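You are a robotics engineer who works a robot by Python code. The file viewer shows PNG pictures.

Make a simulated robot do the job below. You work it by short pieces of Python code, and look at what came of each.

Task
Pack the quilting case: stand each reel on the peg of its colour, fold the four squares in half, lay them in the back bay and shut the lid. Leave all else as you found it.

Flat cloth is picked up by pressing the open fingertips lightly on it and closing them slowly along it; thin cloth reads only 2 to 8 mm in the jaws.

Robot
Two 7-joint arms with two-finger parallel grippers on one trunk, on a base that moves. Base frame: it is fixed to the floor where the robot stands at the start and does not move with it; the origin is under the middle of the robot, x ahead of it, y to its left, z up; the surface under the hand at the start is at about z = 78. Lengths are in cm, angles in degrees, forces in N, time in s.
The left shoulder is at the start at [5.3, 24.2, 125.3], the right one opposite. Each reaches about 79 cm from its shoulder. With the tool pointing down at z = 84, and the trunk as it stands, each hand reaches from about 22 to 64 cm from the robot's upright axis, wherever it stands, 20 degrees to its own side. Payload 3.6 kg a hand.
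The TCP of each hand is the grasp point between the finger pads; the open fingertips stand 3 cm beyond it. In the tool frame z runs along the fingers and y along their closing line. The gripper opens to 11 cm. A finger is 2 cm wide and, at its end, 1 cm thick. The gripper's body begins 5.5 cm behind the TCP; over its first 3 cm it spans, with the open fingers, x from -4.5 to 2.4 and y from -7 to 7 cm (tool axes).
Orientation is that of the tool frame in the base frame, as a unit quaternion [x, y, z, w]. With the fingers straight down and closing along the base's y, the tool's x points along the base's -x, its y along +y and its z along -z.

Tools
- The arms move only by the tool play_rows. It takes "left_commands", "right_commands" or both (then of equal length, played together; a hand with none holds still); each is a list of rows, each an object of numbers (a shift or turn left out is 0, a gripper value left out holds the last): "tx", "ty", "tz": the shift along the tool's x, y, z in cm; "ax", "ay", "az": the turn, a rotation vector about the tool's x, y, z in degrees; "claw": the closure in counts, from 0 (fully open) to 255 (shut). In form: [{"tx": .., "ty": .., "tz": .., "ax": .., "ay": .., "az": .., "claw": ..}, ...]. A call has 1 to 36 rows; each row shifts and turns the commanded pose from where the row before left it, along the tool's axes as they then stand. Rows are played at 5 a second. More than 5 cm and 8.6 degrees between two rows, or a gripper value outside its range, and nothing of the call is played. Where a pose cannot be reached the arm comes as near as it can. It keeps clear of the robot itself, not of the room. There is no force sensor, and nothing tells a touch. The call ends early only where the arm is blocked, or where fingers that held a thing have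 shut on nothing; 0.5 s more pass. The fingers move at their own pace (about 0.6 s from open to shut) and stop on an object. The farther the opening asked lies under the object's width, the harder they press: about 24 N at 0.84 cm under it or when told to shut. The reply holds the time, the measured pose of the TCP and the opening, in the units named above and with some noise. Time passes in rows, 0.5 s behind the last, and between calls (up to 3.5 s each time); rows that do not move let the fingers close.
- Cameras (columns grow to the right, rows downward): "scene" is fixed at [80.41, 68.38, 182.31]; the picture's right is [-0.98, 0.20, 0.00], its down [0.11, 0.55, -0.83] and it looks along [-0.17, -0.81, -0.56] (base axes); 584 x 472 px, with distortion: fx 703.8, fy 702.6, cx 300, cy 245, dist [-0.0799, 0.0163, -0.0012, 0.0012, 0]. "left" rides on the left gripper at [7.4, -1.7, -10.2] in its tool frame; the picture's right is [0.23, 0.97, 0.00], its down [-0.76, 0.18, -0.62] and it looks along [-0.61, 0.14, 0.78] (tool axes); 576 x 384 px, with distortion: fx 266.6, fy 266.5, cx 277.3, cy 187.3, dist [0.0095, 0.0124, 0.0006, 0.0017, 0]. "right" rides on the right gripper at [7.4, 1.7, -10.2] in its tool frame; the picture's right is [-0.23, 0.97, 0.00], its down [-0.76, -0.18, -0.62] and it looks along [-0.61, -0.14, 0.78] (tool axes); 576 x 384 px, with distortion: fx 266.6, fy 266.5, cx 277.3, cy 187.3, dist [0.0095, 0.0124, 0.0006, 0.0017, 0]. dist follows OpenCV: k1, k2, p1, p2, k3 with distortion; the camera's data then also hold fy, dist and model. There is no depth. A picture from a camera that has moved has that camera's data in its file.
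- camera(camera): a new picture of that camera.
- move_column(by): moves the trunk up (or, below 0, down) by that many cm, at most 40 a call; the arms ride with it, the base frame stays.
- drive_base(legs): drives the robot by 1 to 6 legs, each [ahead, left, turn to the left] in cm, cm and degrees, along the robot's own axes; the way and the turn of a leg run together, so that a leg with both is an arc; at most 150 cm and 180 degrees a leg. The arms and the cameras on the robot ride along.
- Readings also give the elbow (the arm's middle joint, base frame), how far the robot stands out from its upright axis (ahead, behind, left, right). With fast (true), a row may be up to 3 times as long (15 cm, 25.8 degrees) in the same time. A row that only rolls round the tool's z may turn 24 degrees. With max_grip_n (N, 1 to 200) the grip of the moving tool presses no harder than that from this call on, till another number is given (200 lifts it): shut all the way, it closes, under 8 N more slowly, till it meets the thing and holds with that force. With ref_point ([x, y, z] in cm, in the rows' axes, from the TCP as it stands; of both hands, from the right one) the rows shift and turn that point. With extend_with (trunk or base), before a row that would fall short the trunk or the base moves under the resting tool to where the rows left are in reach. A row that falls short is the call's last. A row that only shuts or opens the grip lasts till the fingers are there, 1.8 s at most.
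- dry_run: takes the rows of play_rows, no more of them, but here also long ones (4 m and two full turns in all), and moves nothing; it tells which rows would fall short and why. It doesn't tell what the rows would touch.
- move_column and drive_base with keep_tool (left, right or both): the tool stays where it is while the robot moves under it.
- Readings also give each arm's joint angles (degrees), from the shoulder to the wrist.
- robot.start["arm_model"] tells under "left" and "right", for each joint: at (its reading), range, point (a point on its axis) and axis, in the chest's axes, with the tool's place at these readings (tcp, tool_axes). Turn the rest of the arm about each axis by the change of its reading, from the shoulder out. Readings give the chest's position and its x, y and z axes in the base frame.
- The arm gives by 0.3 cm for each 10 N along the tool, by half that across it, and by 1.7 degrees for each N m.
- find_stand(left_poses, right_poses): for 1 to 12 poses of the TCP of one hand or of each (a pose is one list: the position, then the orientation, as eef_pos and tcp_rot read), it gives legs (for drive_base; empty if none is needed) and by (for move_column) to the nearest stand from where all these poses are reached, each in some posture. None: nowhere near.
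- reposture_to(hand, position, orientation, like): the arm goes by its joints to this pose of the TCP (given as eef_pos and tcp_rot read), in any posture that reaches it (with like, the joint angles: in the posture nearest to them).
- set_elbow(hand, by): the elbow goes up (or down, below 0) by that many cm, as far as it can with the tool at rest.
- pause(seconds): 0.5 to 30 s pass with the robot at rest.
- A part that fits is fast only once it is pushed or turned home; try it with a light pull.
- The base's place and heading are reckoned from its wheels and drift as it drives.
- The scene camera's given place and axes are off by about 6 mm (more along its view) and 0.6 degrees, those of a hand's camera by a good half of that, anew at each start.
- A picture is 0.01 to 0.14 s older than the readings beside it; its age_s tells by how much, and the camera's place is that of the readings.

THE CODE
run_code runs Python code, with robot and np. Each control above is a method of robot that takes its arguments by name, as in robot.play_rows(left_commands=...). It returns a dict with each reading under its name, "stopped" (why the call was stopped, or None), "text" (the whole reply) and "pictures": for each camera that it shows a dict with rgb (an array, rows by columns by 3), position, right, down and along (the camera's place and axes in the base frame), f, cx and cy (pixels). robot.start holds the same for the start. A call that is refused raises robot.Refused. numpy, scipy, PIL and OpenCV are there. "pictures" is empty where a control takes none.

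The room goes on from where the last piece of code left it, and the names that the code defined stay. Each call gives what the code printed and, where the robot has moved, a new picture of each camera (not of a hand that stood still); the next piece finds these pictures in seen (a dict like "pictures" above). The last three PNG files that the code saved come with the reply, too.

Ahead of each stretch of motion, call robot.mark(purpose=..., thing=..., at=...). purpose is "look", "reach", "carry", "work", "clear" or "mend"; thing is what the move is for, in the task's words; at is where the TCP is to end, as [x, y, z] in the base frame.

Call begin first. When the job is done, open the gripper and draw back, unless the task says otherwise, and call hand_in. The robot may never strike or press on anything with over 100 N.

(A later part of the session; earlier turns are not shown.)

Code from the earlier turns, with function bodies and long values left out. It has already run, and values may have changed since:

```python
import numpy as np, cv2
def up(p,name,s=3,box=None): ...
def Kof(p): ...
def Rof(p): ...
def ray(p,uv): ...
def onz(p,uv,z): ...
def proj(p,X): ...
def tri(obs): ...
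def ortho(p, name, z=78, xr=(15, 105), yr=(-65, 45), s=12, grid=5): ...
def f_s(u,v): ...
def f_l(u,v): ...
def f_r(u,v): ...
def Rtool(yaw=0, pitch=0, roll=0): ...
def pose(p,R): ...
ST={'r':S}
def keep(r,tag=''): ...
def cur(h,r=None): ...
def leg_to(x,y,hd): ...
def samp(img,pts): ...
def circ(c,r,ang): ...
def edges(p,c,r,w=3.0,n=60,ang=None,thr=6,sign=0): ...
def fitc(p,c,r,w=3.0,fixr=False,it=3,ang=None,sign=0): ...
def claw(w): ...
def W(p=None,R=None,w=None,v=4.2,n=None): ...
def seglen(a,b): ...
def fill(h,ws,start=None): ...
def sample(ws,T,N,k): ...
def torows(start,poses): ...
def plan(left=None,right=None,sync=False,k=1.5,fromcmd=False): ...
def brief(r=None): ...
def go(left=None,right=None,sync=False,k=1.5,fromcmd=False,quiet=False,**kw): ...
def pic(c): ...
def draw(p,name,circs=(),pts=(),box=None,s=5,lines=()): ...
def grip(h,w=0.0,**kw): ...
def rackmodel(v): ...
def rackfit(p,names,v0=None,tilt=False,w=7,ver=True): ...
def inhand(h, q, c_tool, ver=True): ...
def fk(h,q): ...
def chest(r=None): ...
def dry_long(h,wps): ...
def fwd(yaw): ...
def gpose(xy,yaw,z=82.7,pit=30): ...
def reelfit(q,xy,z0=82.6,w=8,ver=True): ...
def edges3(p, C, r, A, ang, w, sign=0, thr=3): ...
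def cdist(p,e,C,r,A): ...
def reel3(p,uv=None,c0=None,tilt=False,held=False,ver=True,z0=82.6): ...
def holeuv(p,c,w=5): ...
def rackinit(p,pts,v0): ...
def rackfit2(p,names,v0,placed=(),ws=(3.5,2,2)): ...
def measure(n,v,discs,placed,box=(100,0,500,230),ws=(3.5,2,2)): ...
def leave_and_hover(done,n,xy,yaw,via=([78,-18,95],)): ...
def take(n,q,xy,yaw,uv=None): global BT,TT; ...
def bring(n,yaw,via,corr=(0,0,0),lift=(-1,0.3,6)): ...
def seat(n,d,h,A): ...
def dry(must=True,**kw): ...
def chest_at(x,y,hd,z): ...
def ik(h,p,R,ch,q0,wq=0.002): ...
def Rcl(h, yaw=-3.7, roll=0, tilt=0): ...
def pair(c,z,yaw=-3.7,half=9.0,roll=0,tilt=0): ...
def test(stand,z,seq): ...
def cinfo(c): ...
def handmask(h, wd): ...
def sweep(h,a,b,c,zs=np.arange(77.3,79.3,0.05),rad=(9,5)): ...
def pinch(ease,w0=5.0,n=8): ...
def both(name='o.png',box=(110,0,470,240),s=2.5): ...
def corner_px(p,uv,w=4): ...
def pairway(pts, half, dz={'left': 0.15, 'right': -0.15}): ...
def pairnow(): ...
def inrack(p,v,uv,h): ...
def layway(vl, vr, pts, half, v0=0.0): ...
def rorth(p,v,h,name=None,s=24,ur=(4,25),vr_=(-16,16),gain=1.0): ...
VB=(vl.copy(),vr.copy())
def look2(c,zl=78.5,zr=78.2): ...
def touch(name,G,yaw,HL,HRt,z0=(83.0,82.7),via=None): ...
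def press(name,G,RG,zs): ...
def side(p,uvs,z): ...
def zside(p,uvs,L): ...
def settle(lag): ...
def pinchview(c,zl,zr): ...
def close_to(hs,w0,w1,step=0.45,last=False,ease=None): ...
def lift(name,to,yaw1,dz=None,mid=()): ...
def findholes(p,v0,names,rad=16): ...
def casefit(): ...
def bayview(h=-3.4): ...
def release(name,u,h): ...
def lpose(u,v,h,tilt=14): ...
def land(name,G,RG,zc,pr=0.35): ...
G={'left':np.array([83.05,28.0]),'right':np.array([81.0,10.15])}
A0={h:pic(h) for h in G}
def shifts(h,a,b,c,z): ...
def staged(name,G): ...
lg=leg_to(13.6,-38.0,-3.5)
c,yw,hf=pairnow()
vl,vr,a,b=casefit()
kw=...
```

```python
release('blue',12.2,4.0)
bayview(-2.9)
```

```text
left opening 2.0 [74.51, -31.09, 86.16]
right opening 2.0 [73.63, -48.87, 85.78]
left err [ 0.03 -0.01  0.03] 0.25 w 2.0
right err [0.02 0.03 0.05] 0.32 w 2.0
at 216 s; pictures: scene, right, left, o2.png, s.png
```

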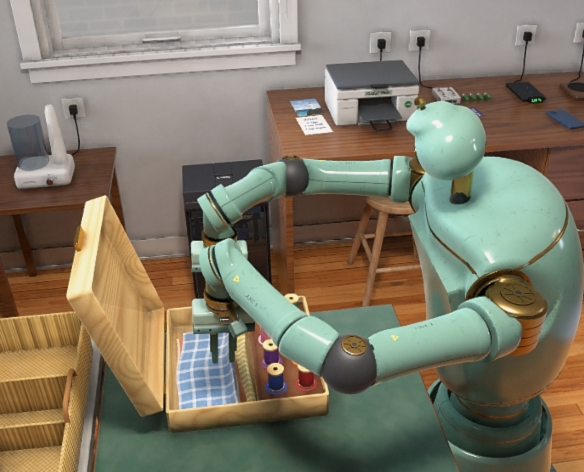

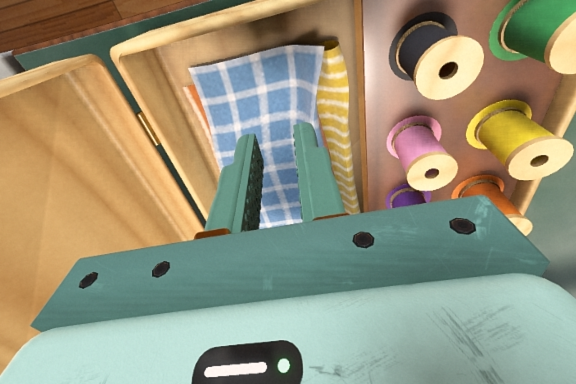

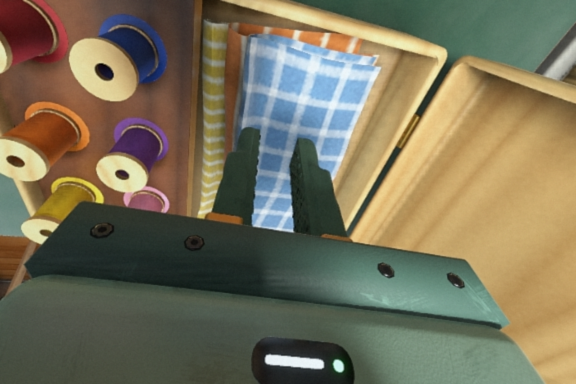

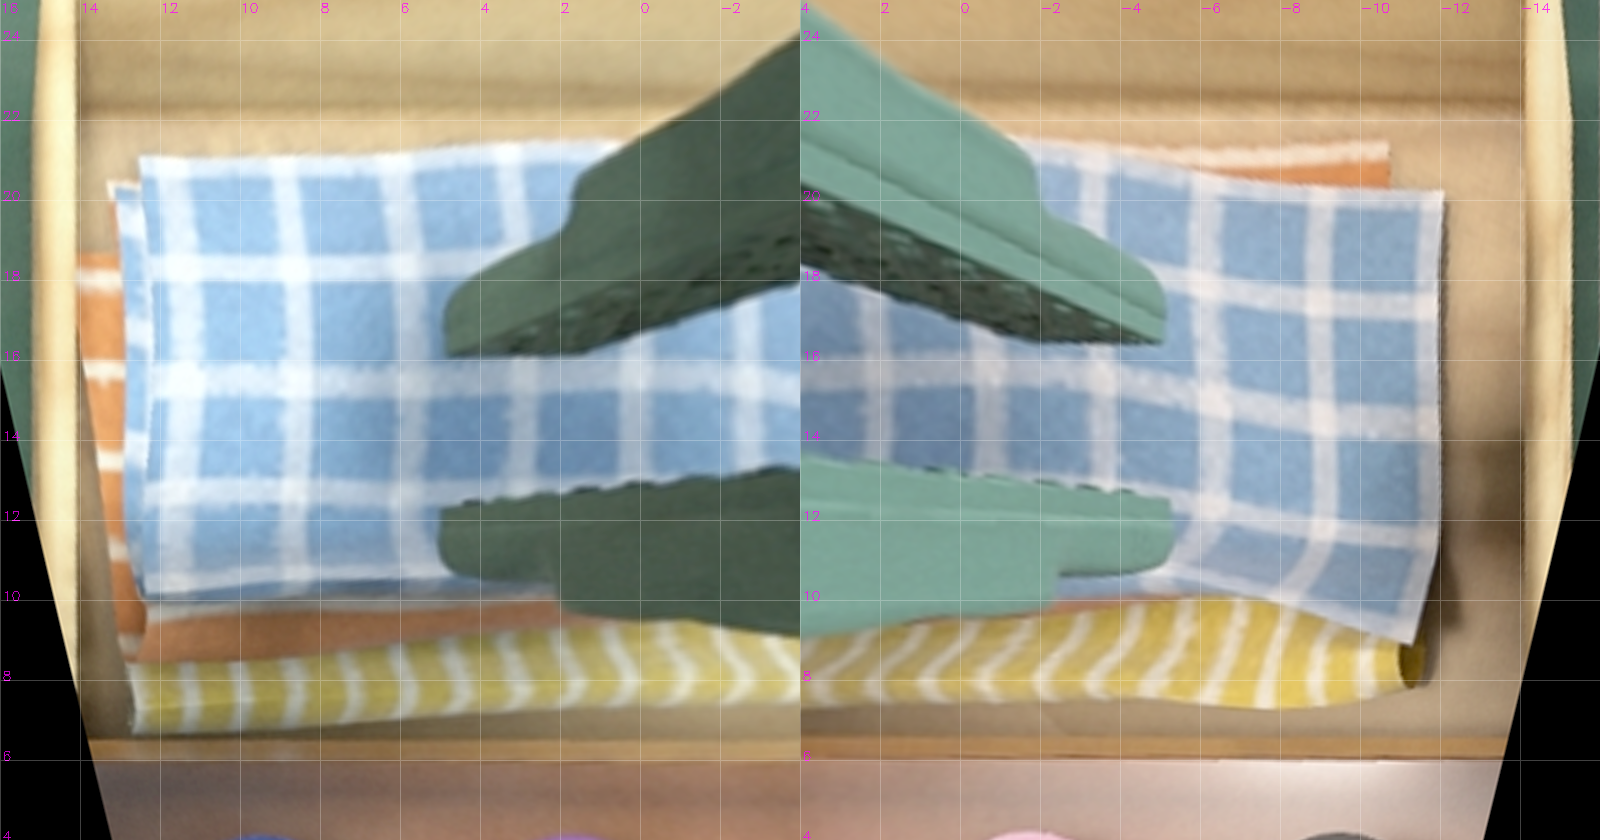

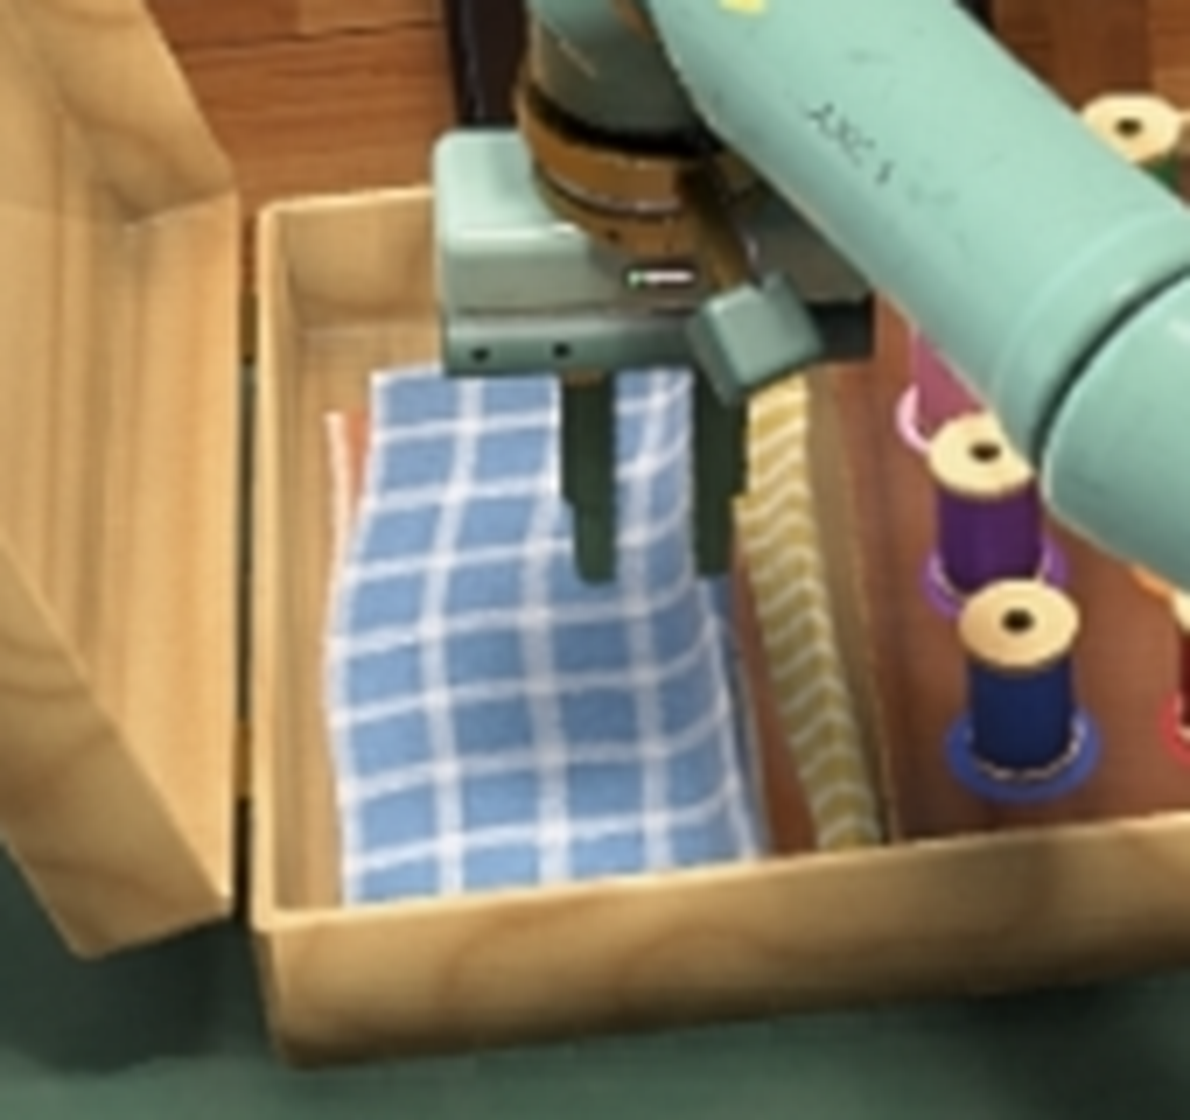

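```python
VB=(vl.copy(),vr.copy())
robot.mark(purpose='reach',thing='pink square',at=[53,21,91])
lg=leg_to(14.2,20.5,-2.8); print(lg)
r=keep(robot.drive_base(legs=[lg])); brief()
pr=pair((52.9,21.2),91,-2.6); kw={h:[W(*pr[h],5.0)] for h in pr}
dry(sync=True,**kw); go(sync=True,**kw)
HL,HRt=look2((53,21),78.2,77.95)
```

```text
[-2.15, 58.43, 0.2]
left [75.57, 28.25, 93.26] [0.721, 0.691, 0.032, 0.032] w 2.0 q [111.1, 21.4, -82.7, 79.7, 128.3, -119.3, 8.6] elb [57.51, 51.81, 107.5]
right [74.72, 10.37, 92.91] [-0.689, 0.723, -0.03, 0.032] w 2.0 q [106.4, 17.0, -75.8, 77.4, 126.4, -125.7, 13.4] elb [55.39, -11.71, 105.29]
t 219.4 base [14.09, 20.96, -2.6] chest [24.28, 20.32, 105.42] [-16.8, 59.6]
7 rows: every row is in reach
left err [ 0.01 -0.1  -0.02] 0.35 w 5.09
right err [-0.05  0.04 -0.04] 0.31 w 5.09
at 222 s; pictures: scene, right, left, o.png
```

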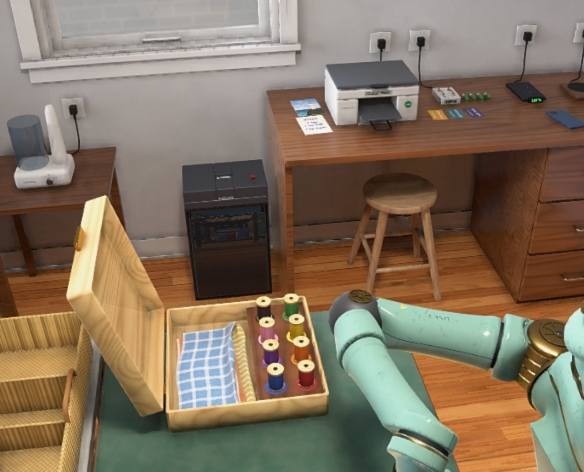

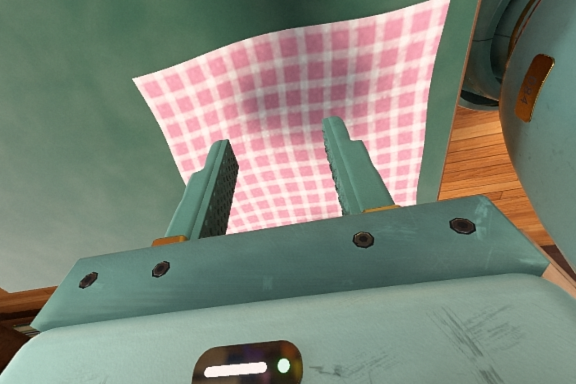

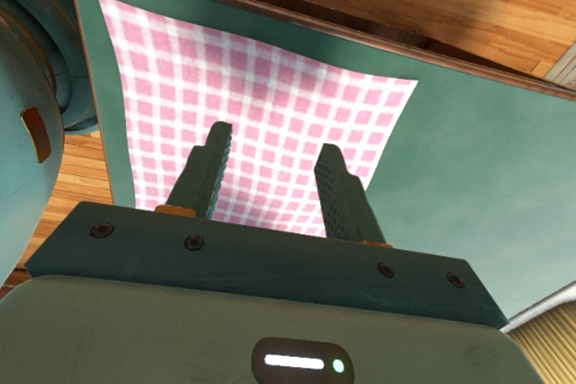

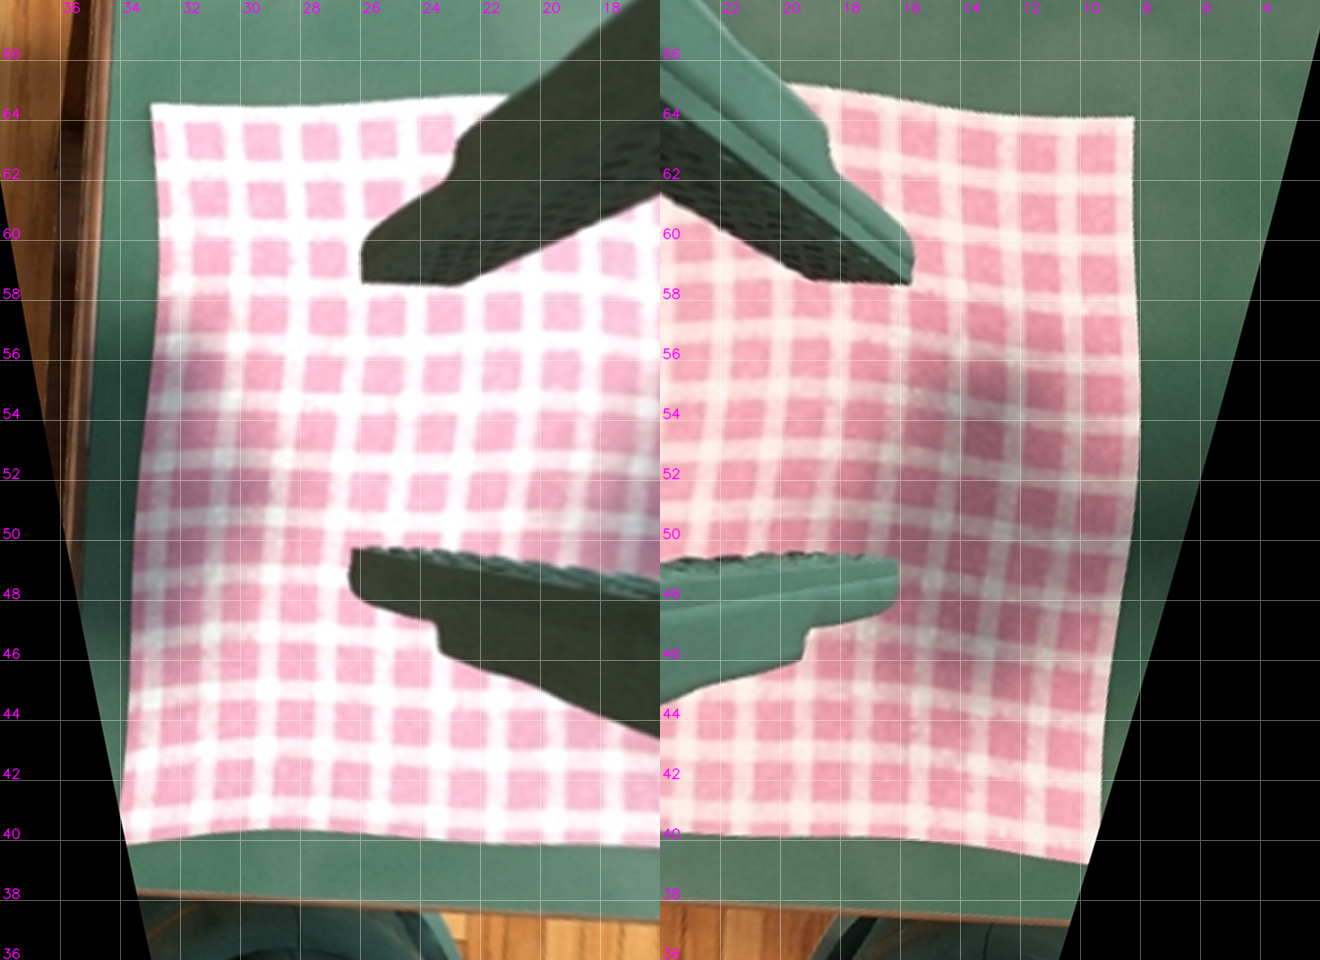

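```python
G={'left':np.array([52.5,29.8]),'right':np.array([51.85,11.7])}
RG={'left':Rcl('left',-2.2,0,0.1),'right':Rcl('right',-2.2,0,0.0)}
lag=land('pink',G,RG,{'left':81.38,'right':81.0},pr=0.33); print(lag)
lag=settle(lag); brief()
A0={h:pic(h) for h in G}
staged('pink',G)
```

```text
7 rows: every row is in reach
left err [-0.1   0.03  0.31] 0.33 w 4.82
right err [-0.04 -0.05  0.26] 0.51 w 4.82
{'left': np.float64(0.3100000000000023), 'right': np.float64(0.2600000000000051)}
left [52.4, 29.83, 81.36] [0.722, 0.692, -0.001, 0.002] w 4.82 q [101.5, 35.1, -94.7, 132.8, 114.8, -105.5, 41.6] elb [54.89, 58.7, 102.23]
right [51.81, 11.65, 80.93] [-0.692, 0.722, 0.0, -0.004] w 4.82 q [96.1, 27.8, -89.9, 128.1, 116.7, -112.6, 46.8] elb [52.9, -17.22, 99.5]
t 224.2 base [14.09, 20.92, -2.6] chest [24.13, 20.28, 105.48] [-16.8, 59.6]
{'left': 3.67, 'right': 3.56}
{'left': [0.55, 0.55], 'right': [0.6, 0.6]}
{'left': 0.61, 'right': 0.61}
{'left': [2.1, 1.7], 'right': [2.25, 1.75]}
at 233 s; pictures: scene, right, left, o.png
```

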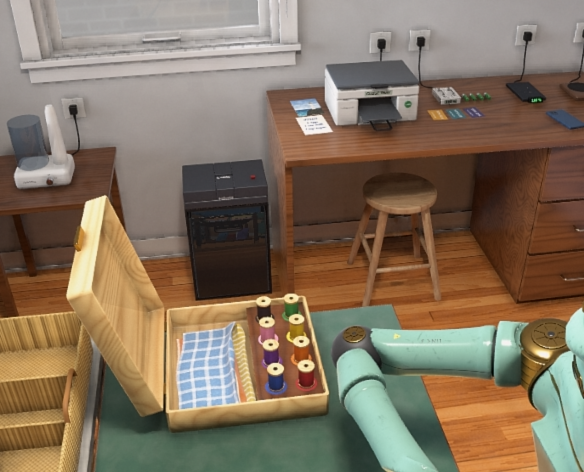

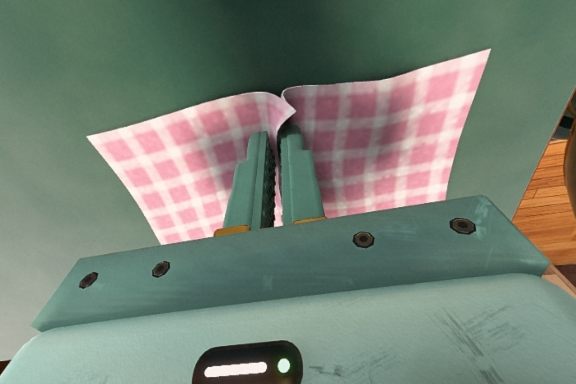

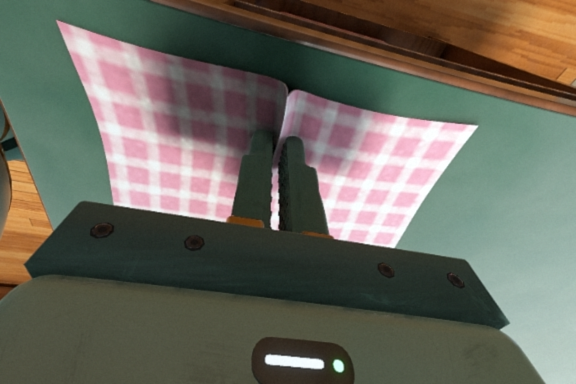

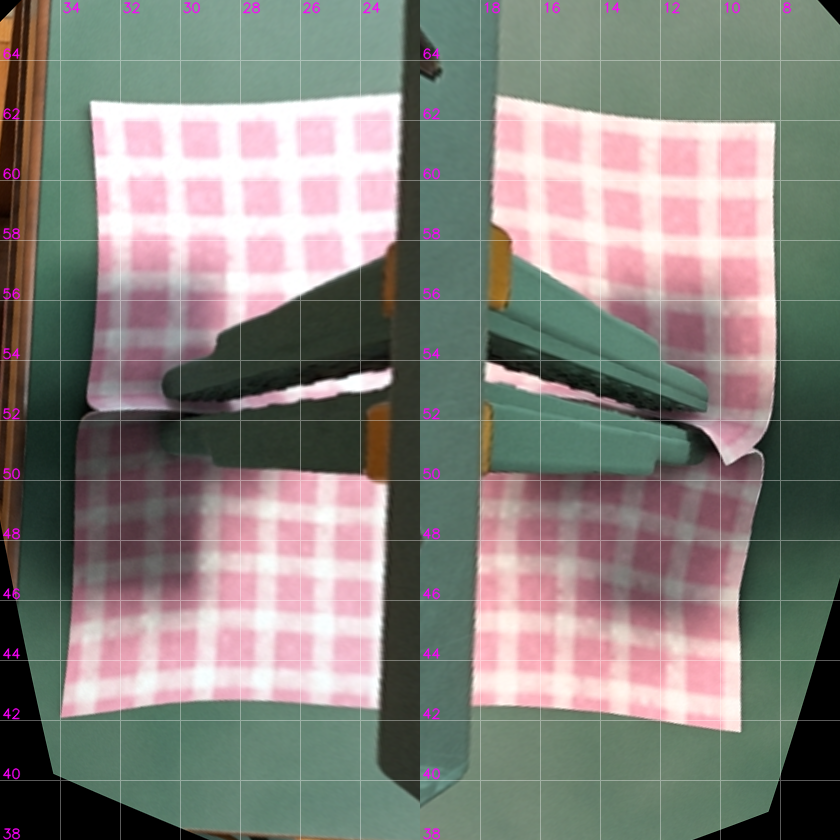

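```python
lift('pink',(80.3,20.3),-2.8,mid=[(60,20.6,99,-2.6,0,3)])
assert ST['r']['left_gripper_width']>0.12 and ST['r']['right_gripper_width']>0.12
robot.mark(purpose='carry',thing='pink square',at=[79.8,-40,100])
lg=leg_to(13.4,-38.0,-3.0); print(lg)
r=keep(robot.drive_base(legs=[lg])); brief(); c,yw,hf=pairnow(); print(c,yw,hf)
vl,vr,a,b=casefit()
both(box=(130,0,430,240),s=3); up(pic('scene'),'s.png',7,(130,280,300,440))
```

```text
18 rows: every row is in reach
left err [ 0.08 -0.1  -0.32] 0.39 w 0.2
right err [ 0.06 -0.03 -0.23] 0.24 w 0.2
left [80.82, 29.27, 100.2] [0.724, 0.688, 0.033, 0.037] w 0.2 q [117.2, 13.5, -79.5, 56.4, 133.0, -127.7, -1.8] elb [57.7, 47.51, 111.02]
right [79.92, 11.2, 99.85] [-0.689, 0.723, -0.036, 0.037] w 0.2 q [114.8, 5.3, -73.6, 50.7, 128.6, -130.8, 2.4] elb [55.9, -5.41, 110.08]
t 236.9 base [14.08, 20.92, -2.6] chest [24.27, 20.25, 105.45] [-16.8, 59.6]
[2.2, -58.88, -0.4]
left [80.25, -30.01, 100.18] [0.724, 0.688, 0.033, 0.037] w 0.2 q [117.2, 13.6, -79.4, 56.5, 133.0, -127.7, -1.8] elb [57.21, -11.79, 110.99]
right [79.33, -48.12, 99.77] [-0.689, 0.723, -0.037, 0.037] w 0.2 q [114.7, 5.4, -73.7, 51.0, 128.5, -130.8, 2.5] elb [55.29, -64.81, 110.0]
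t 240.6 base [13.04, -38.87, -2.6] chest [23.69, -39.01, 105.43] [-16.8, 59.5]
[ 79.79  -39.065  99.975] -2.908163577417625 9.066676623769041
left ['blue', 'purple']
init [ 62.43 -39.75  83.25] [-2.2 -0.   0. ] 0.0
rack [ 62.36 -39.71  83.26] [-3.46  0.13 -0.3 ] inl 158 / 163 rms 0.21
right ['orange', 'purple', 'pink']
init [ 62.77 -40.12  83.38] [-1.72 -0.11  0.11] 0.8
rack [ 62.5  -39.83  82.96] [-2.7  -0.3   0.68] inl 221 / 242 rms 0.27
at 241 s; pictures: scene, right, left, o.png, s.png
```

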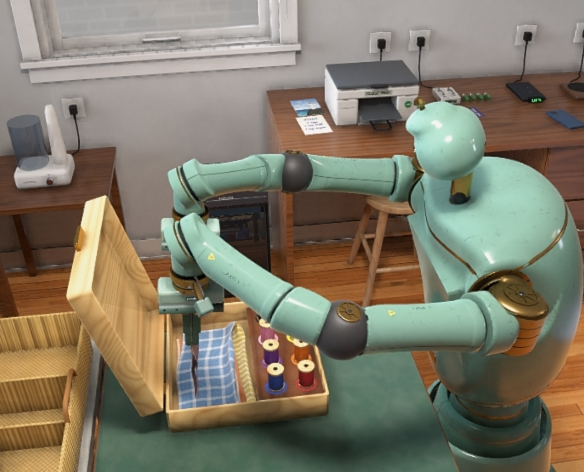

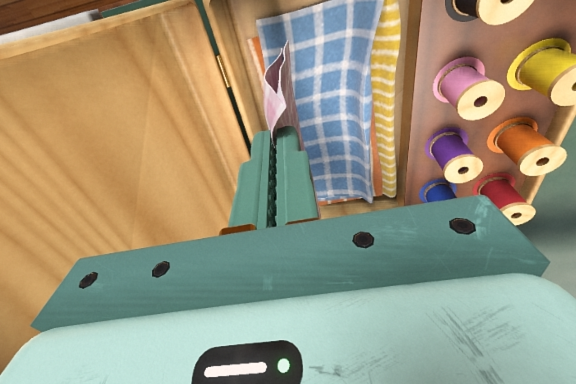

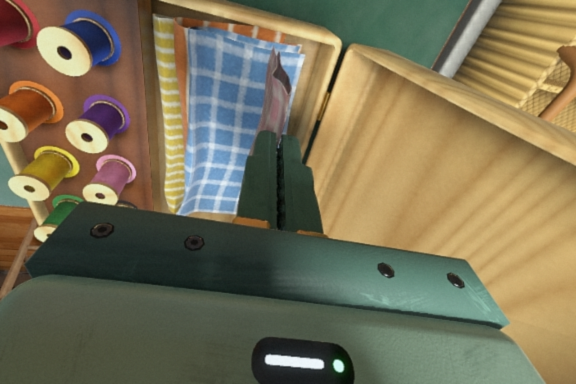

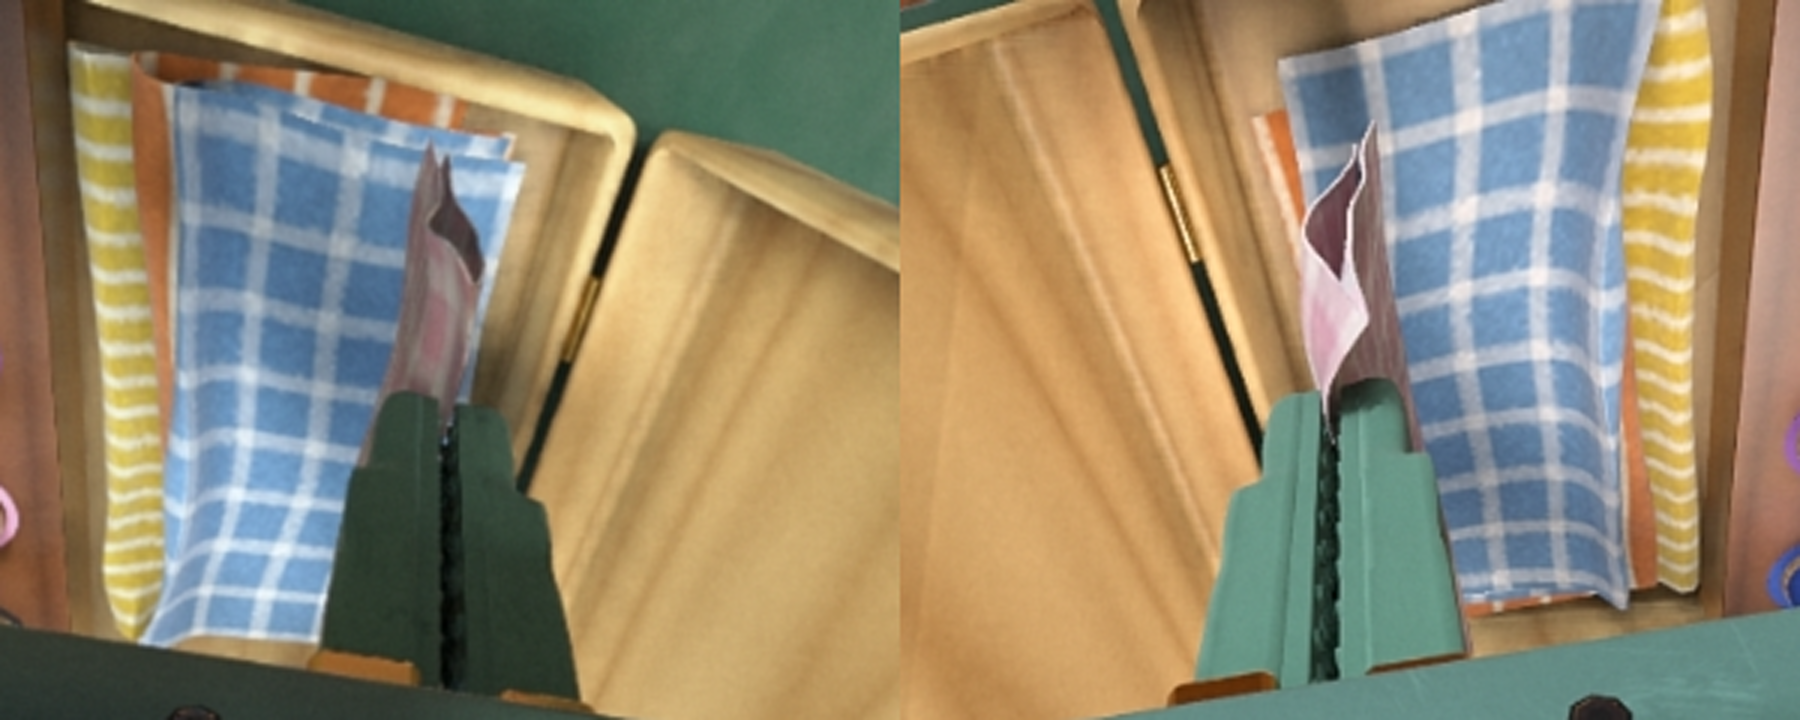

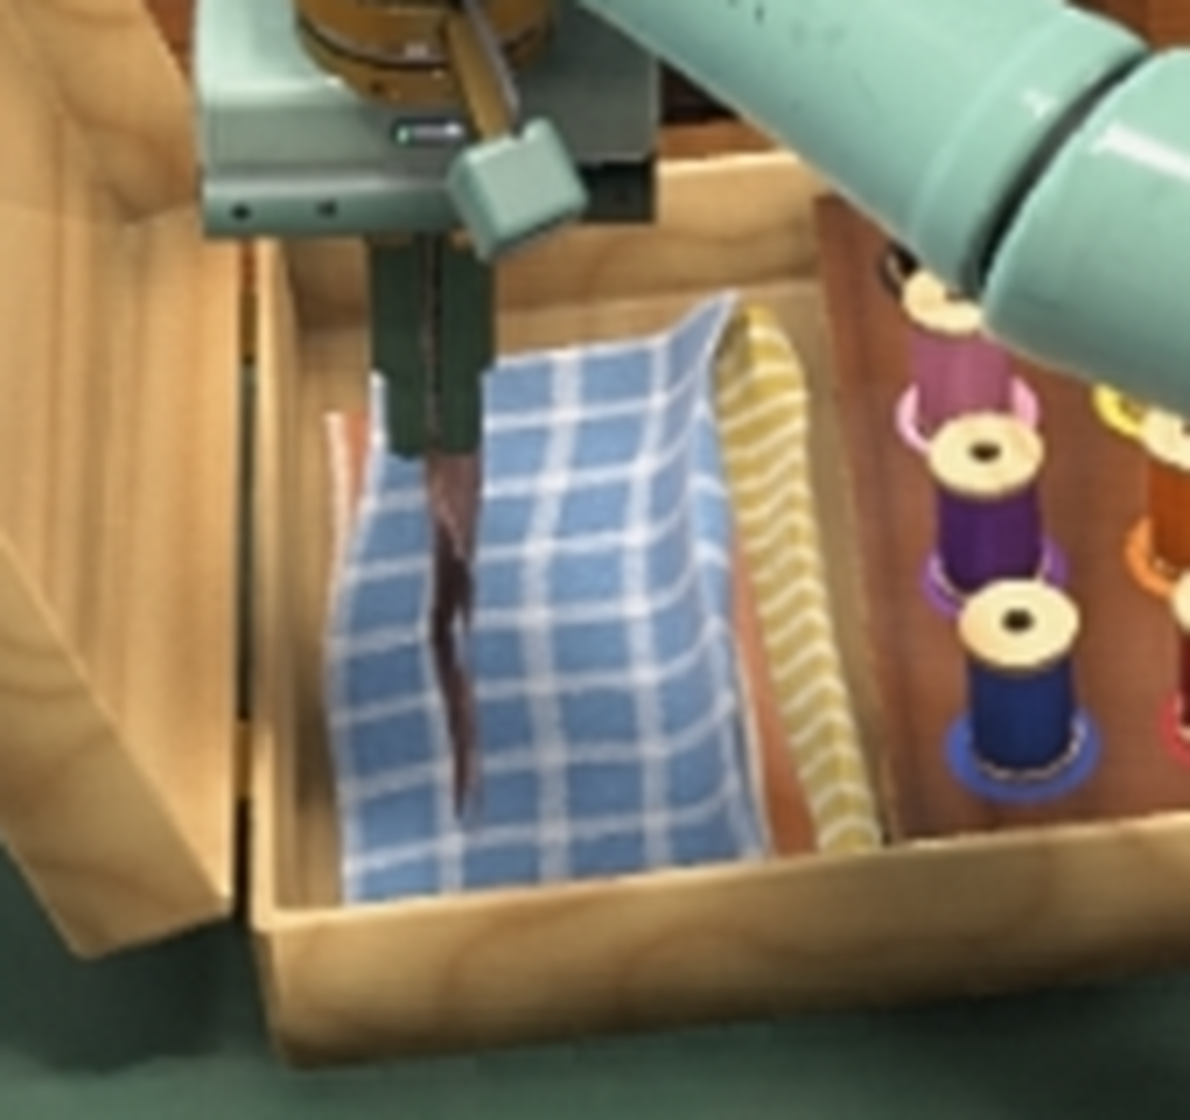

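```python
vl[4:]=VB[0][4:]; vl[3]=vr[3]-np.radians(0.6)
kw=layway(vl,vr,[(18.6,14.6,12,2),(20.9,13.0,15,1.5),(20.9,12.6,15,0.4),(20.0,11.6,15,0.9),(15.4,7.8,16,1.4),(11.0,4.4,17,1.3)],hf,0.2)
dry(sync=True,**kw)
robot.mark(purpose='carry',thing='pink square',at=list((kw['left'][-1]['p']+kw['right'][-1]['p'])/2))
go(sync=True,k=1.0,**kw)
bayview(-2.6)
```

```text
17 rows: every row is in reach
left err [-0.07  0.04 -0.09] 0.15 w 0.2
right err [-0.06  0.08  0.02] 0.36 w 0.2
at 245 s; pictures: scene, right, left, o2.png, s.png
```

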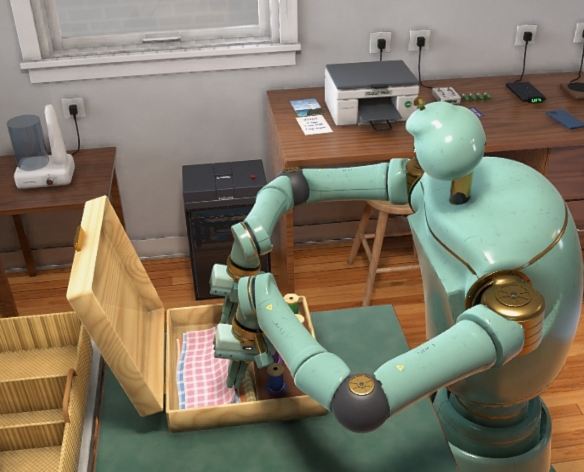

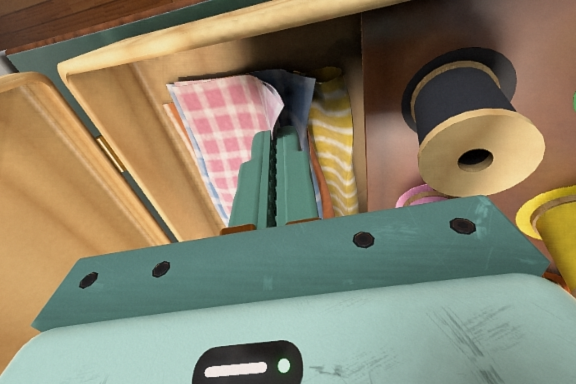

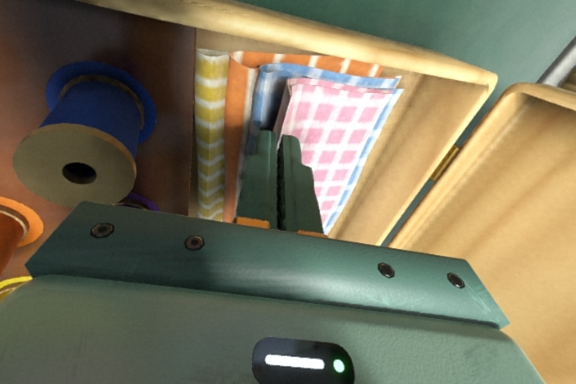

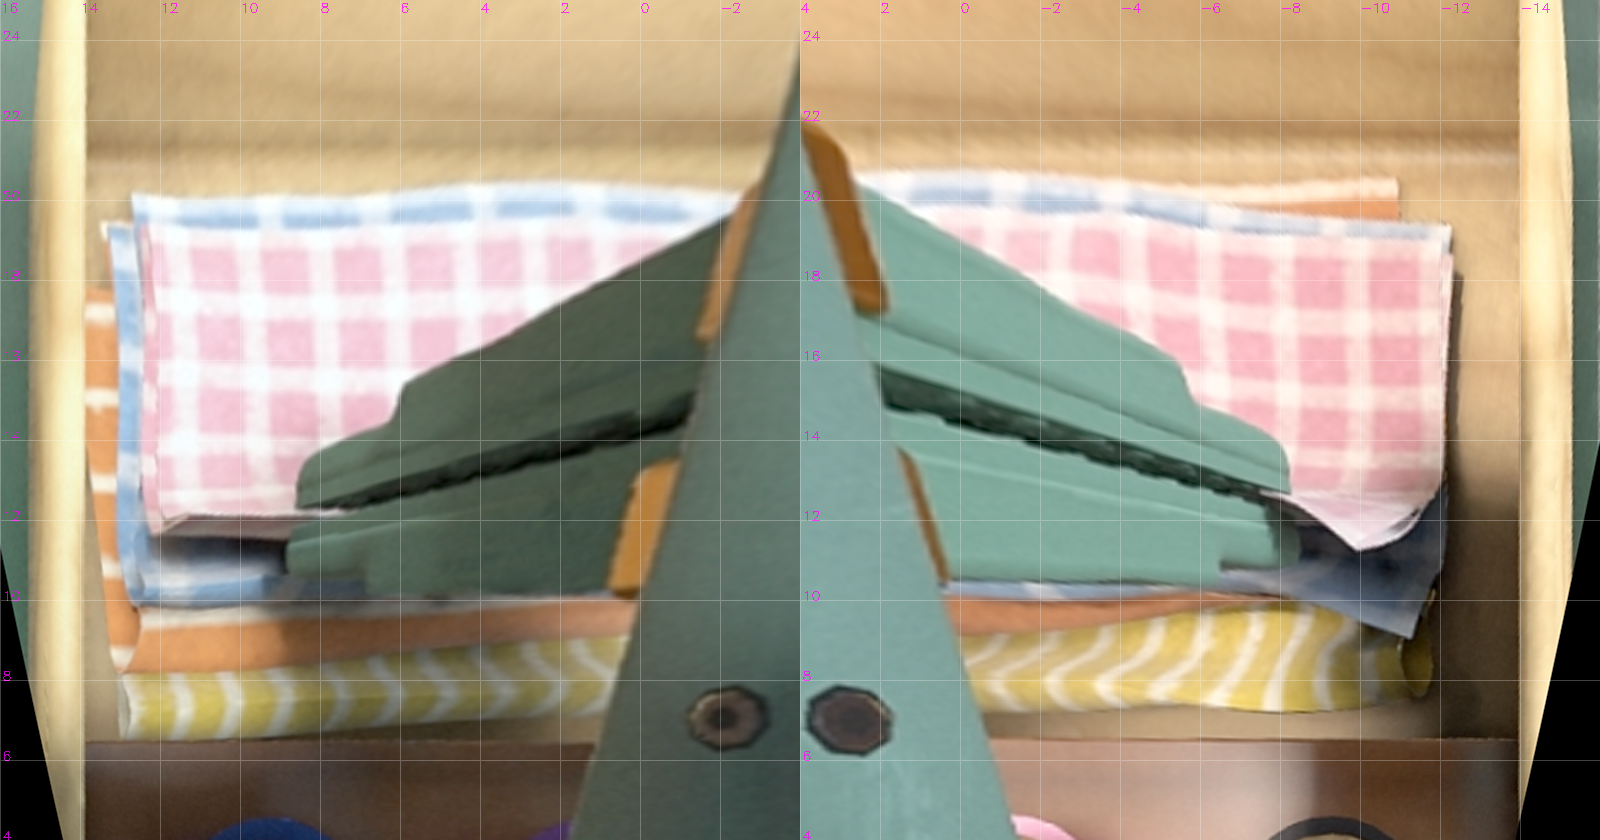

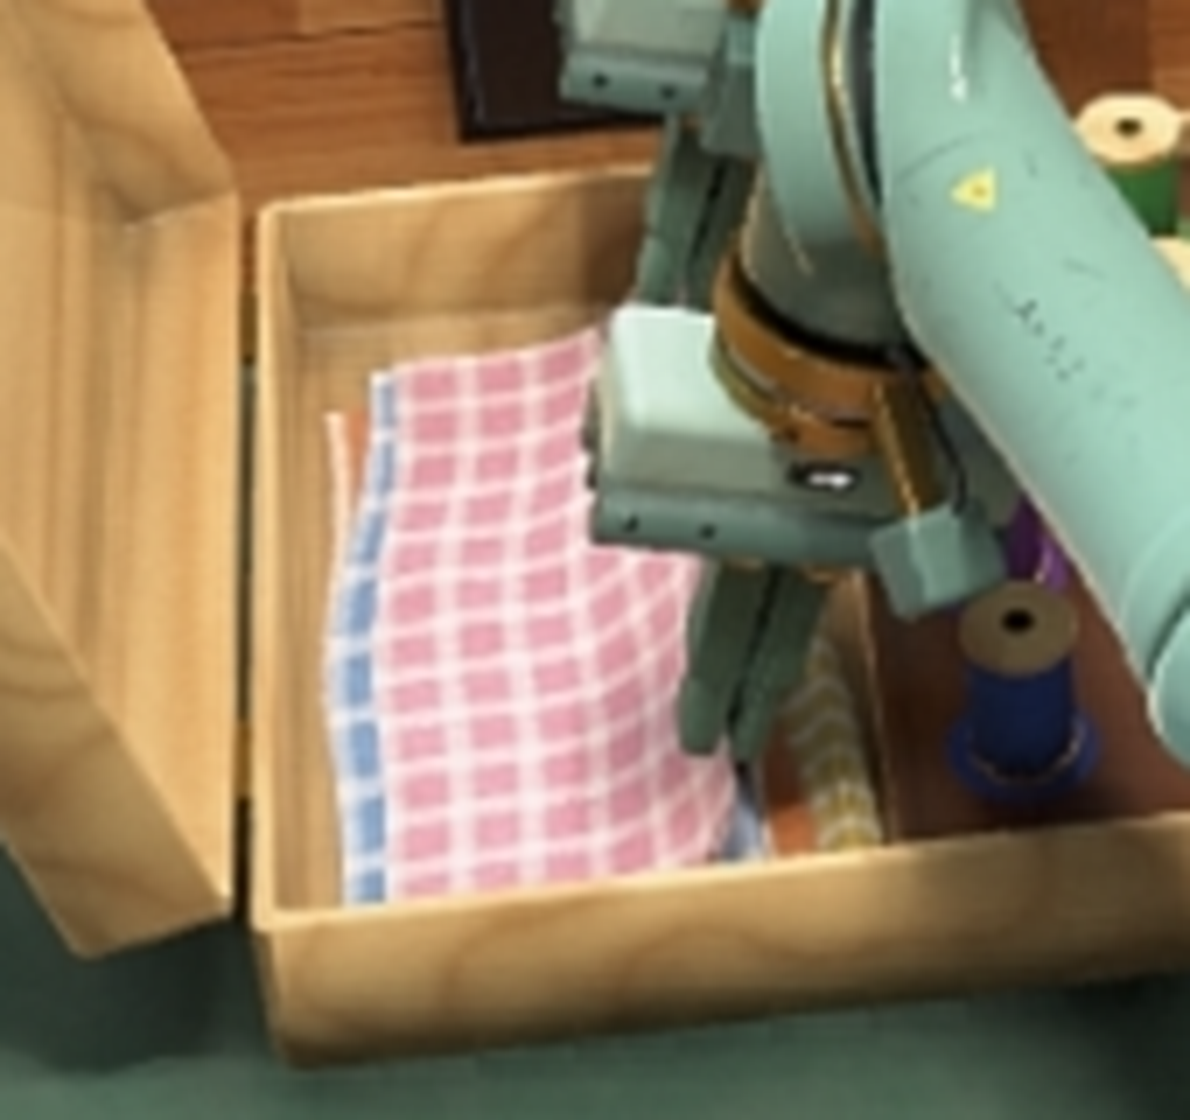

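```python
release('pink',11.0,4.4)
bayview(-2.4)
a,b=both(box=(100,0,480,240),s=2.4)
up(pic('scene'),'s.png',5,(50,180,350,440))
```

```text
left opening 2.0 [72.99, -30.97, 86.52]
right opening 2.0 [72.07, -49.18, 86.19]
left err [0.02 0.03 0.03] 0.35 w 2.0
right err [-0.03 -0.    0.03] 0.26 w 2.0
at 248 s; pictures: scene, right, left, o2.png, o.png, s.png
```

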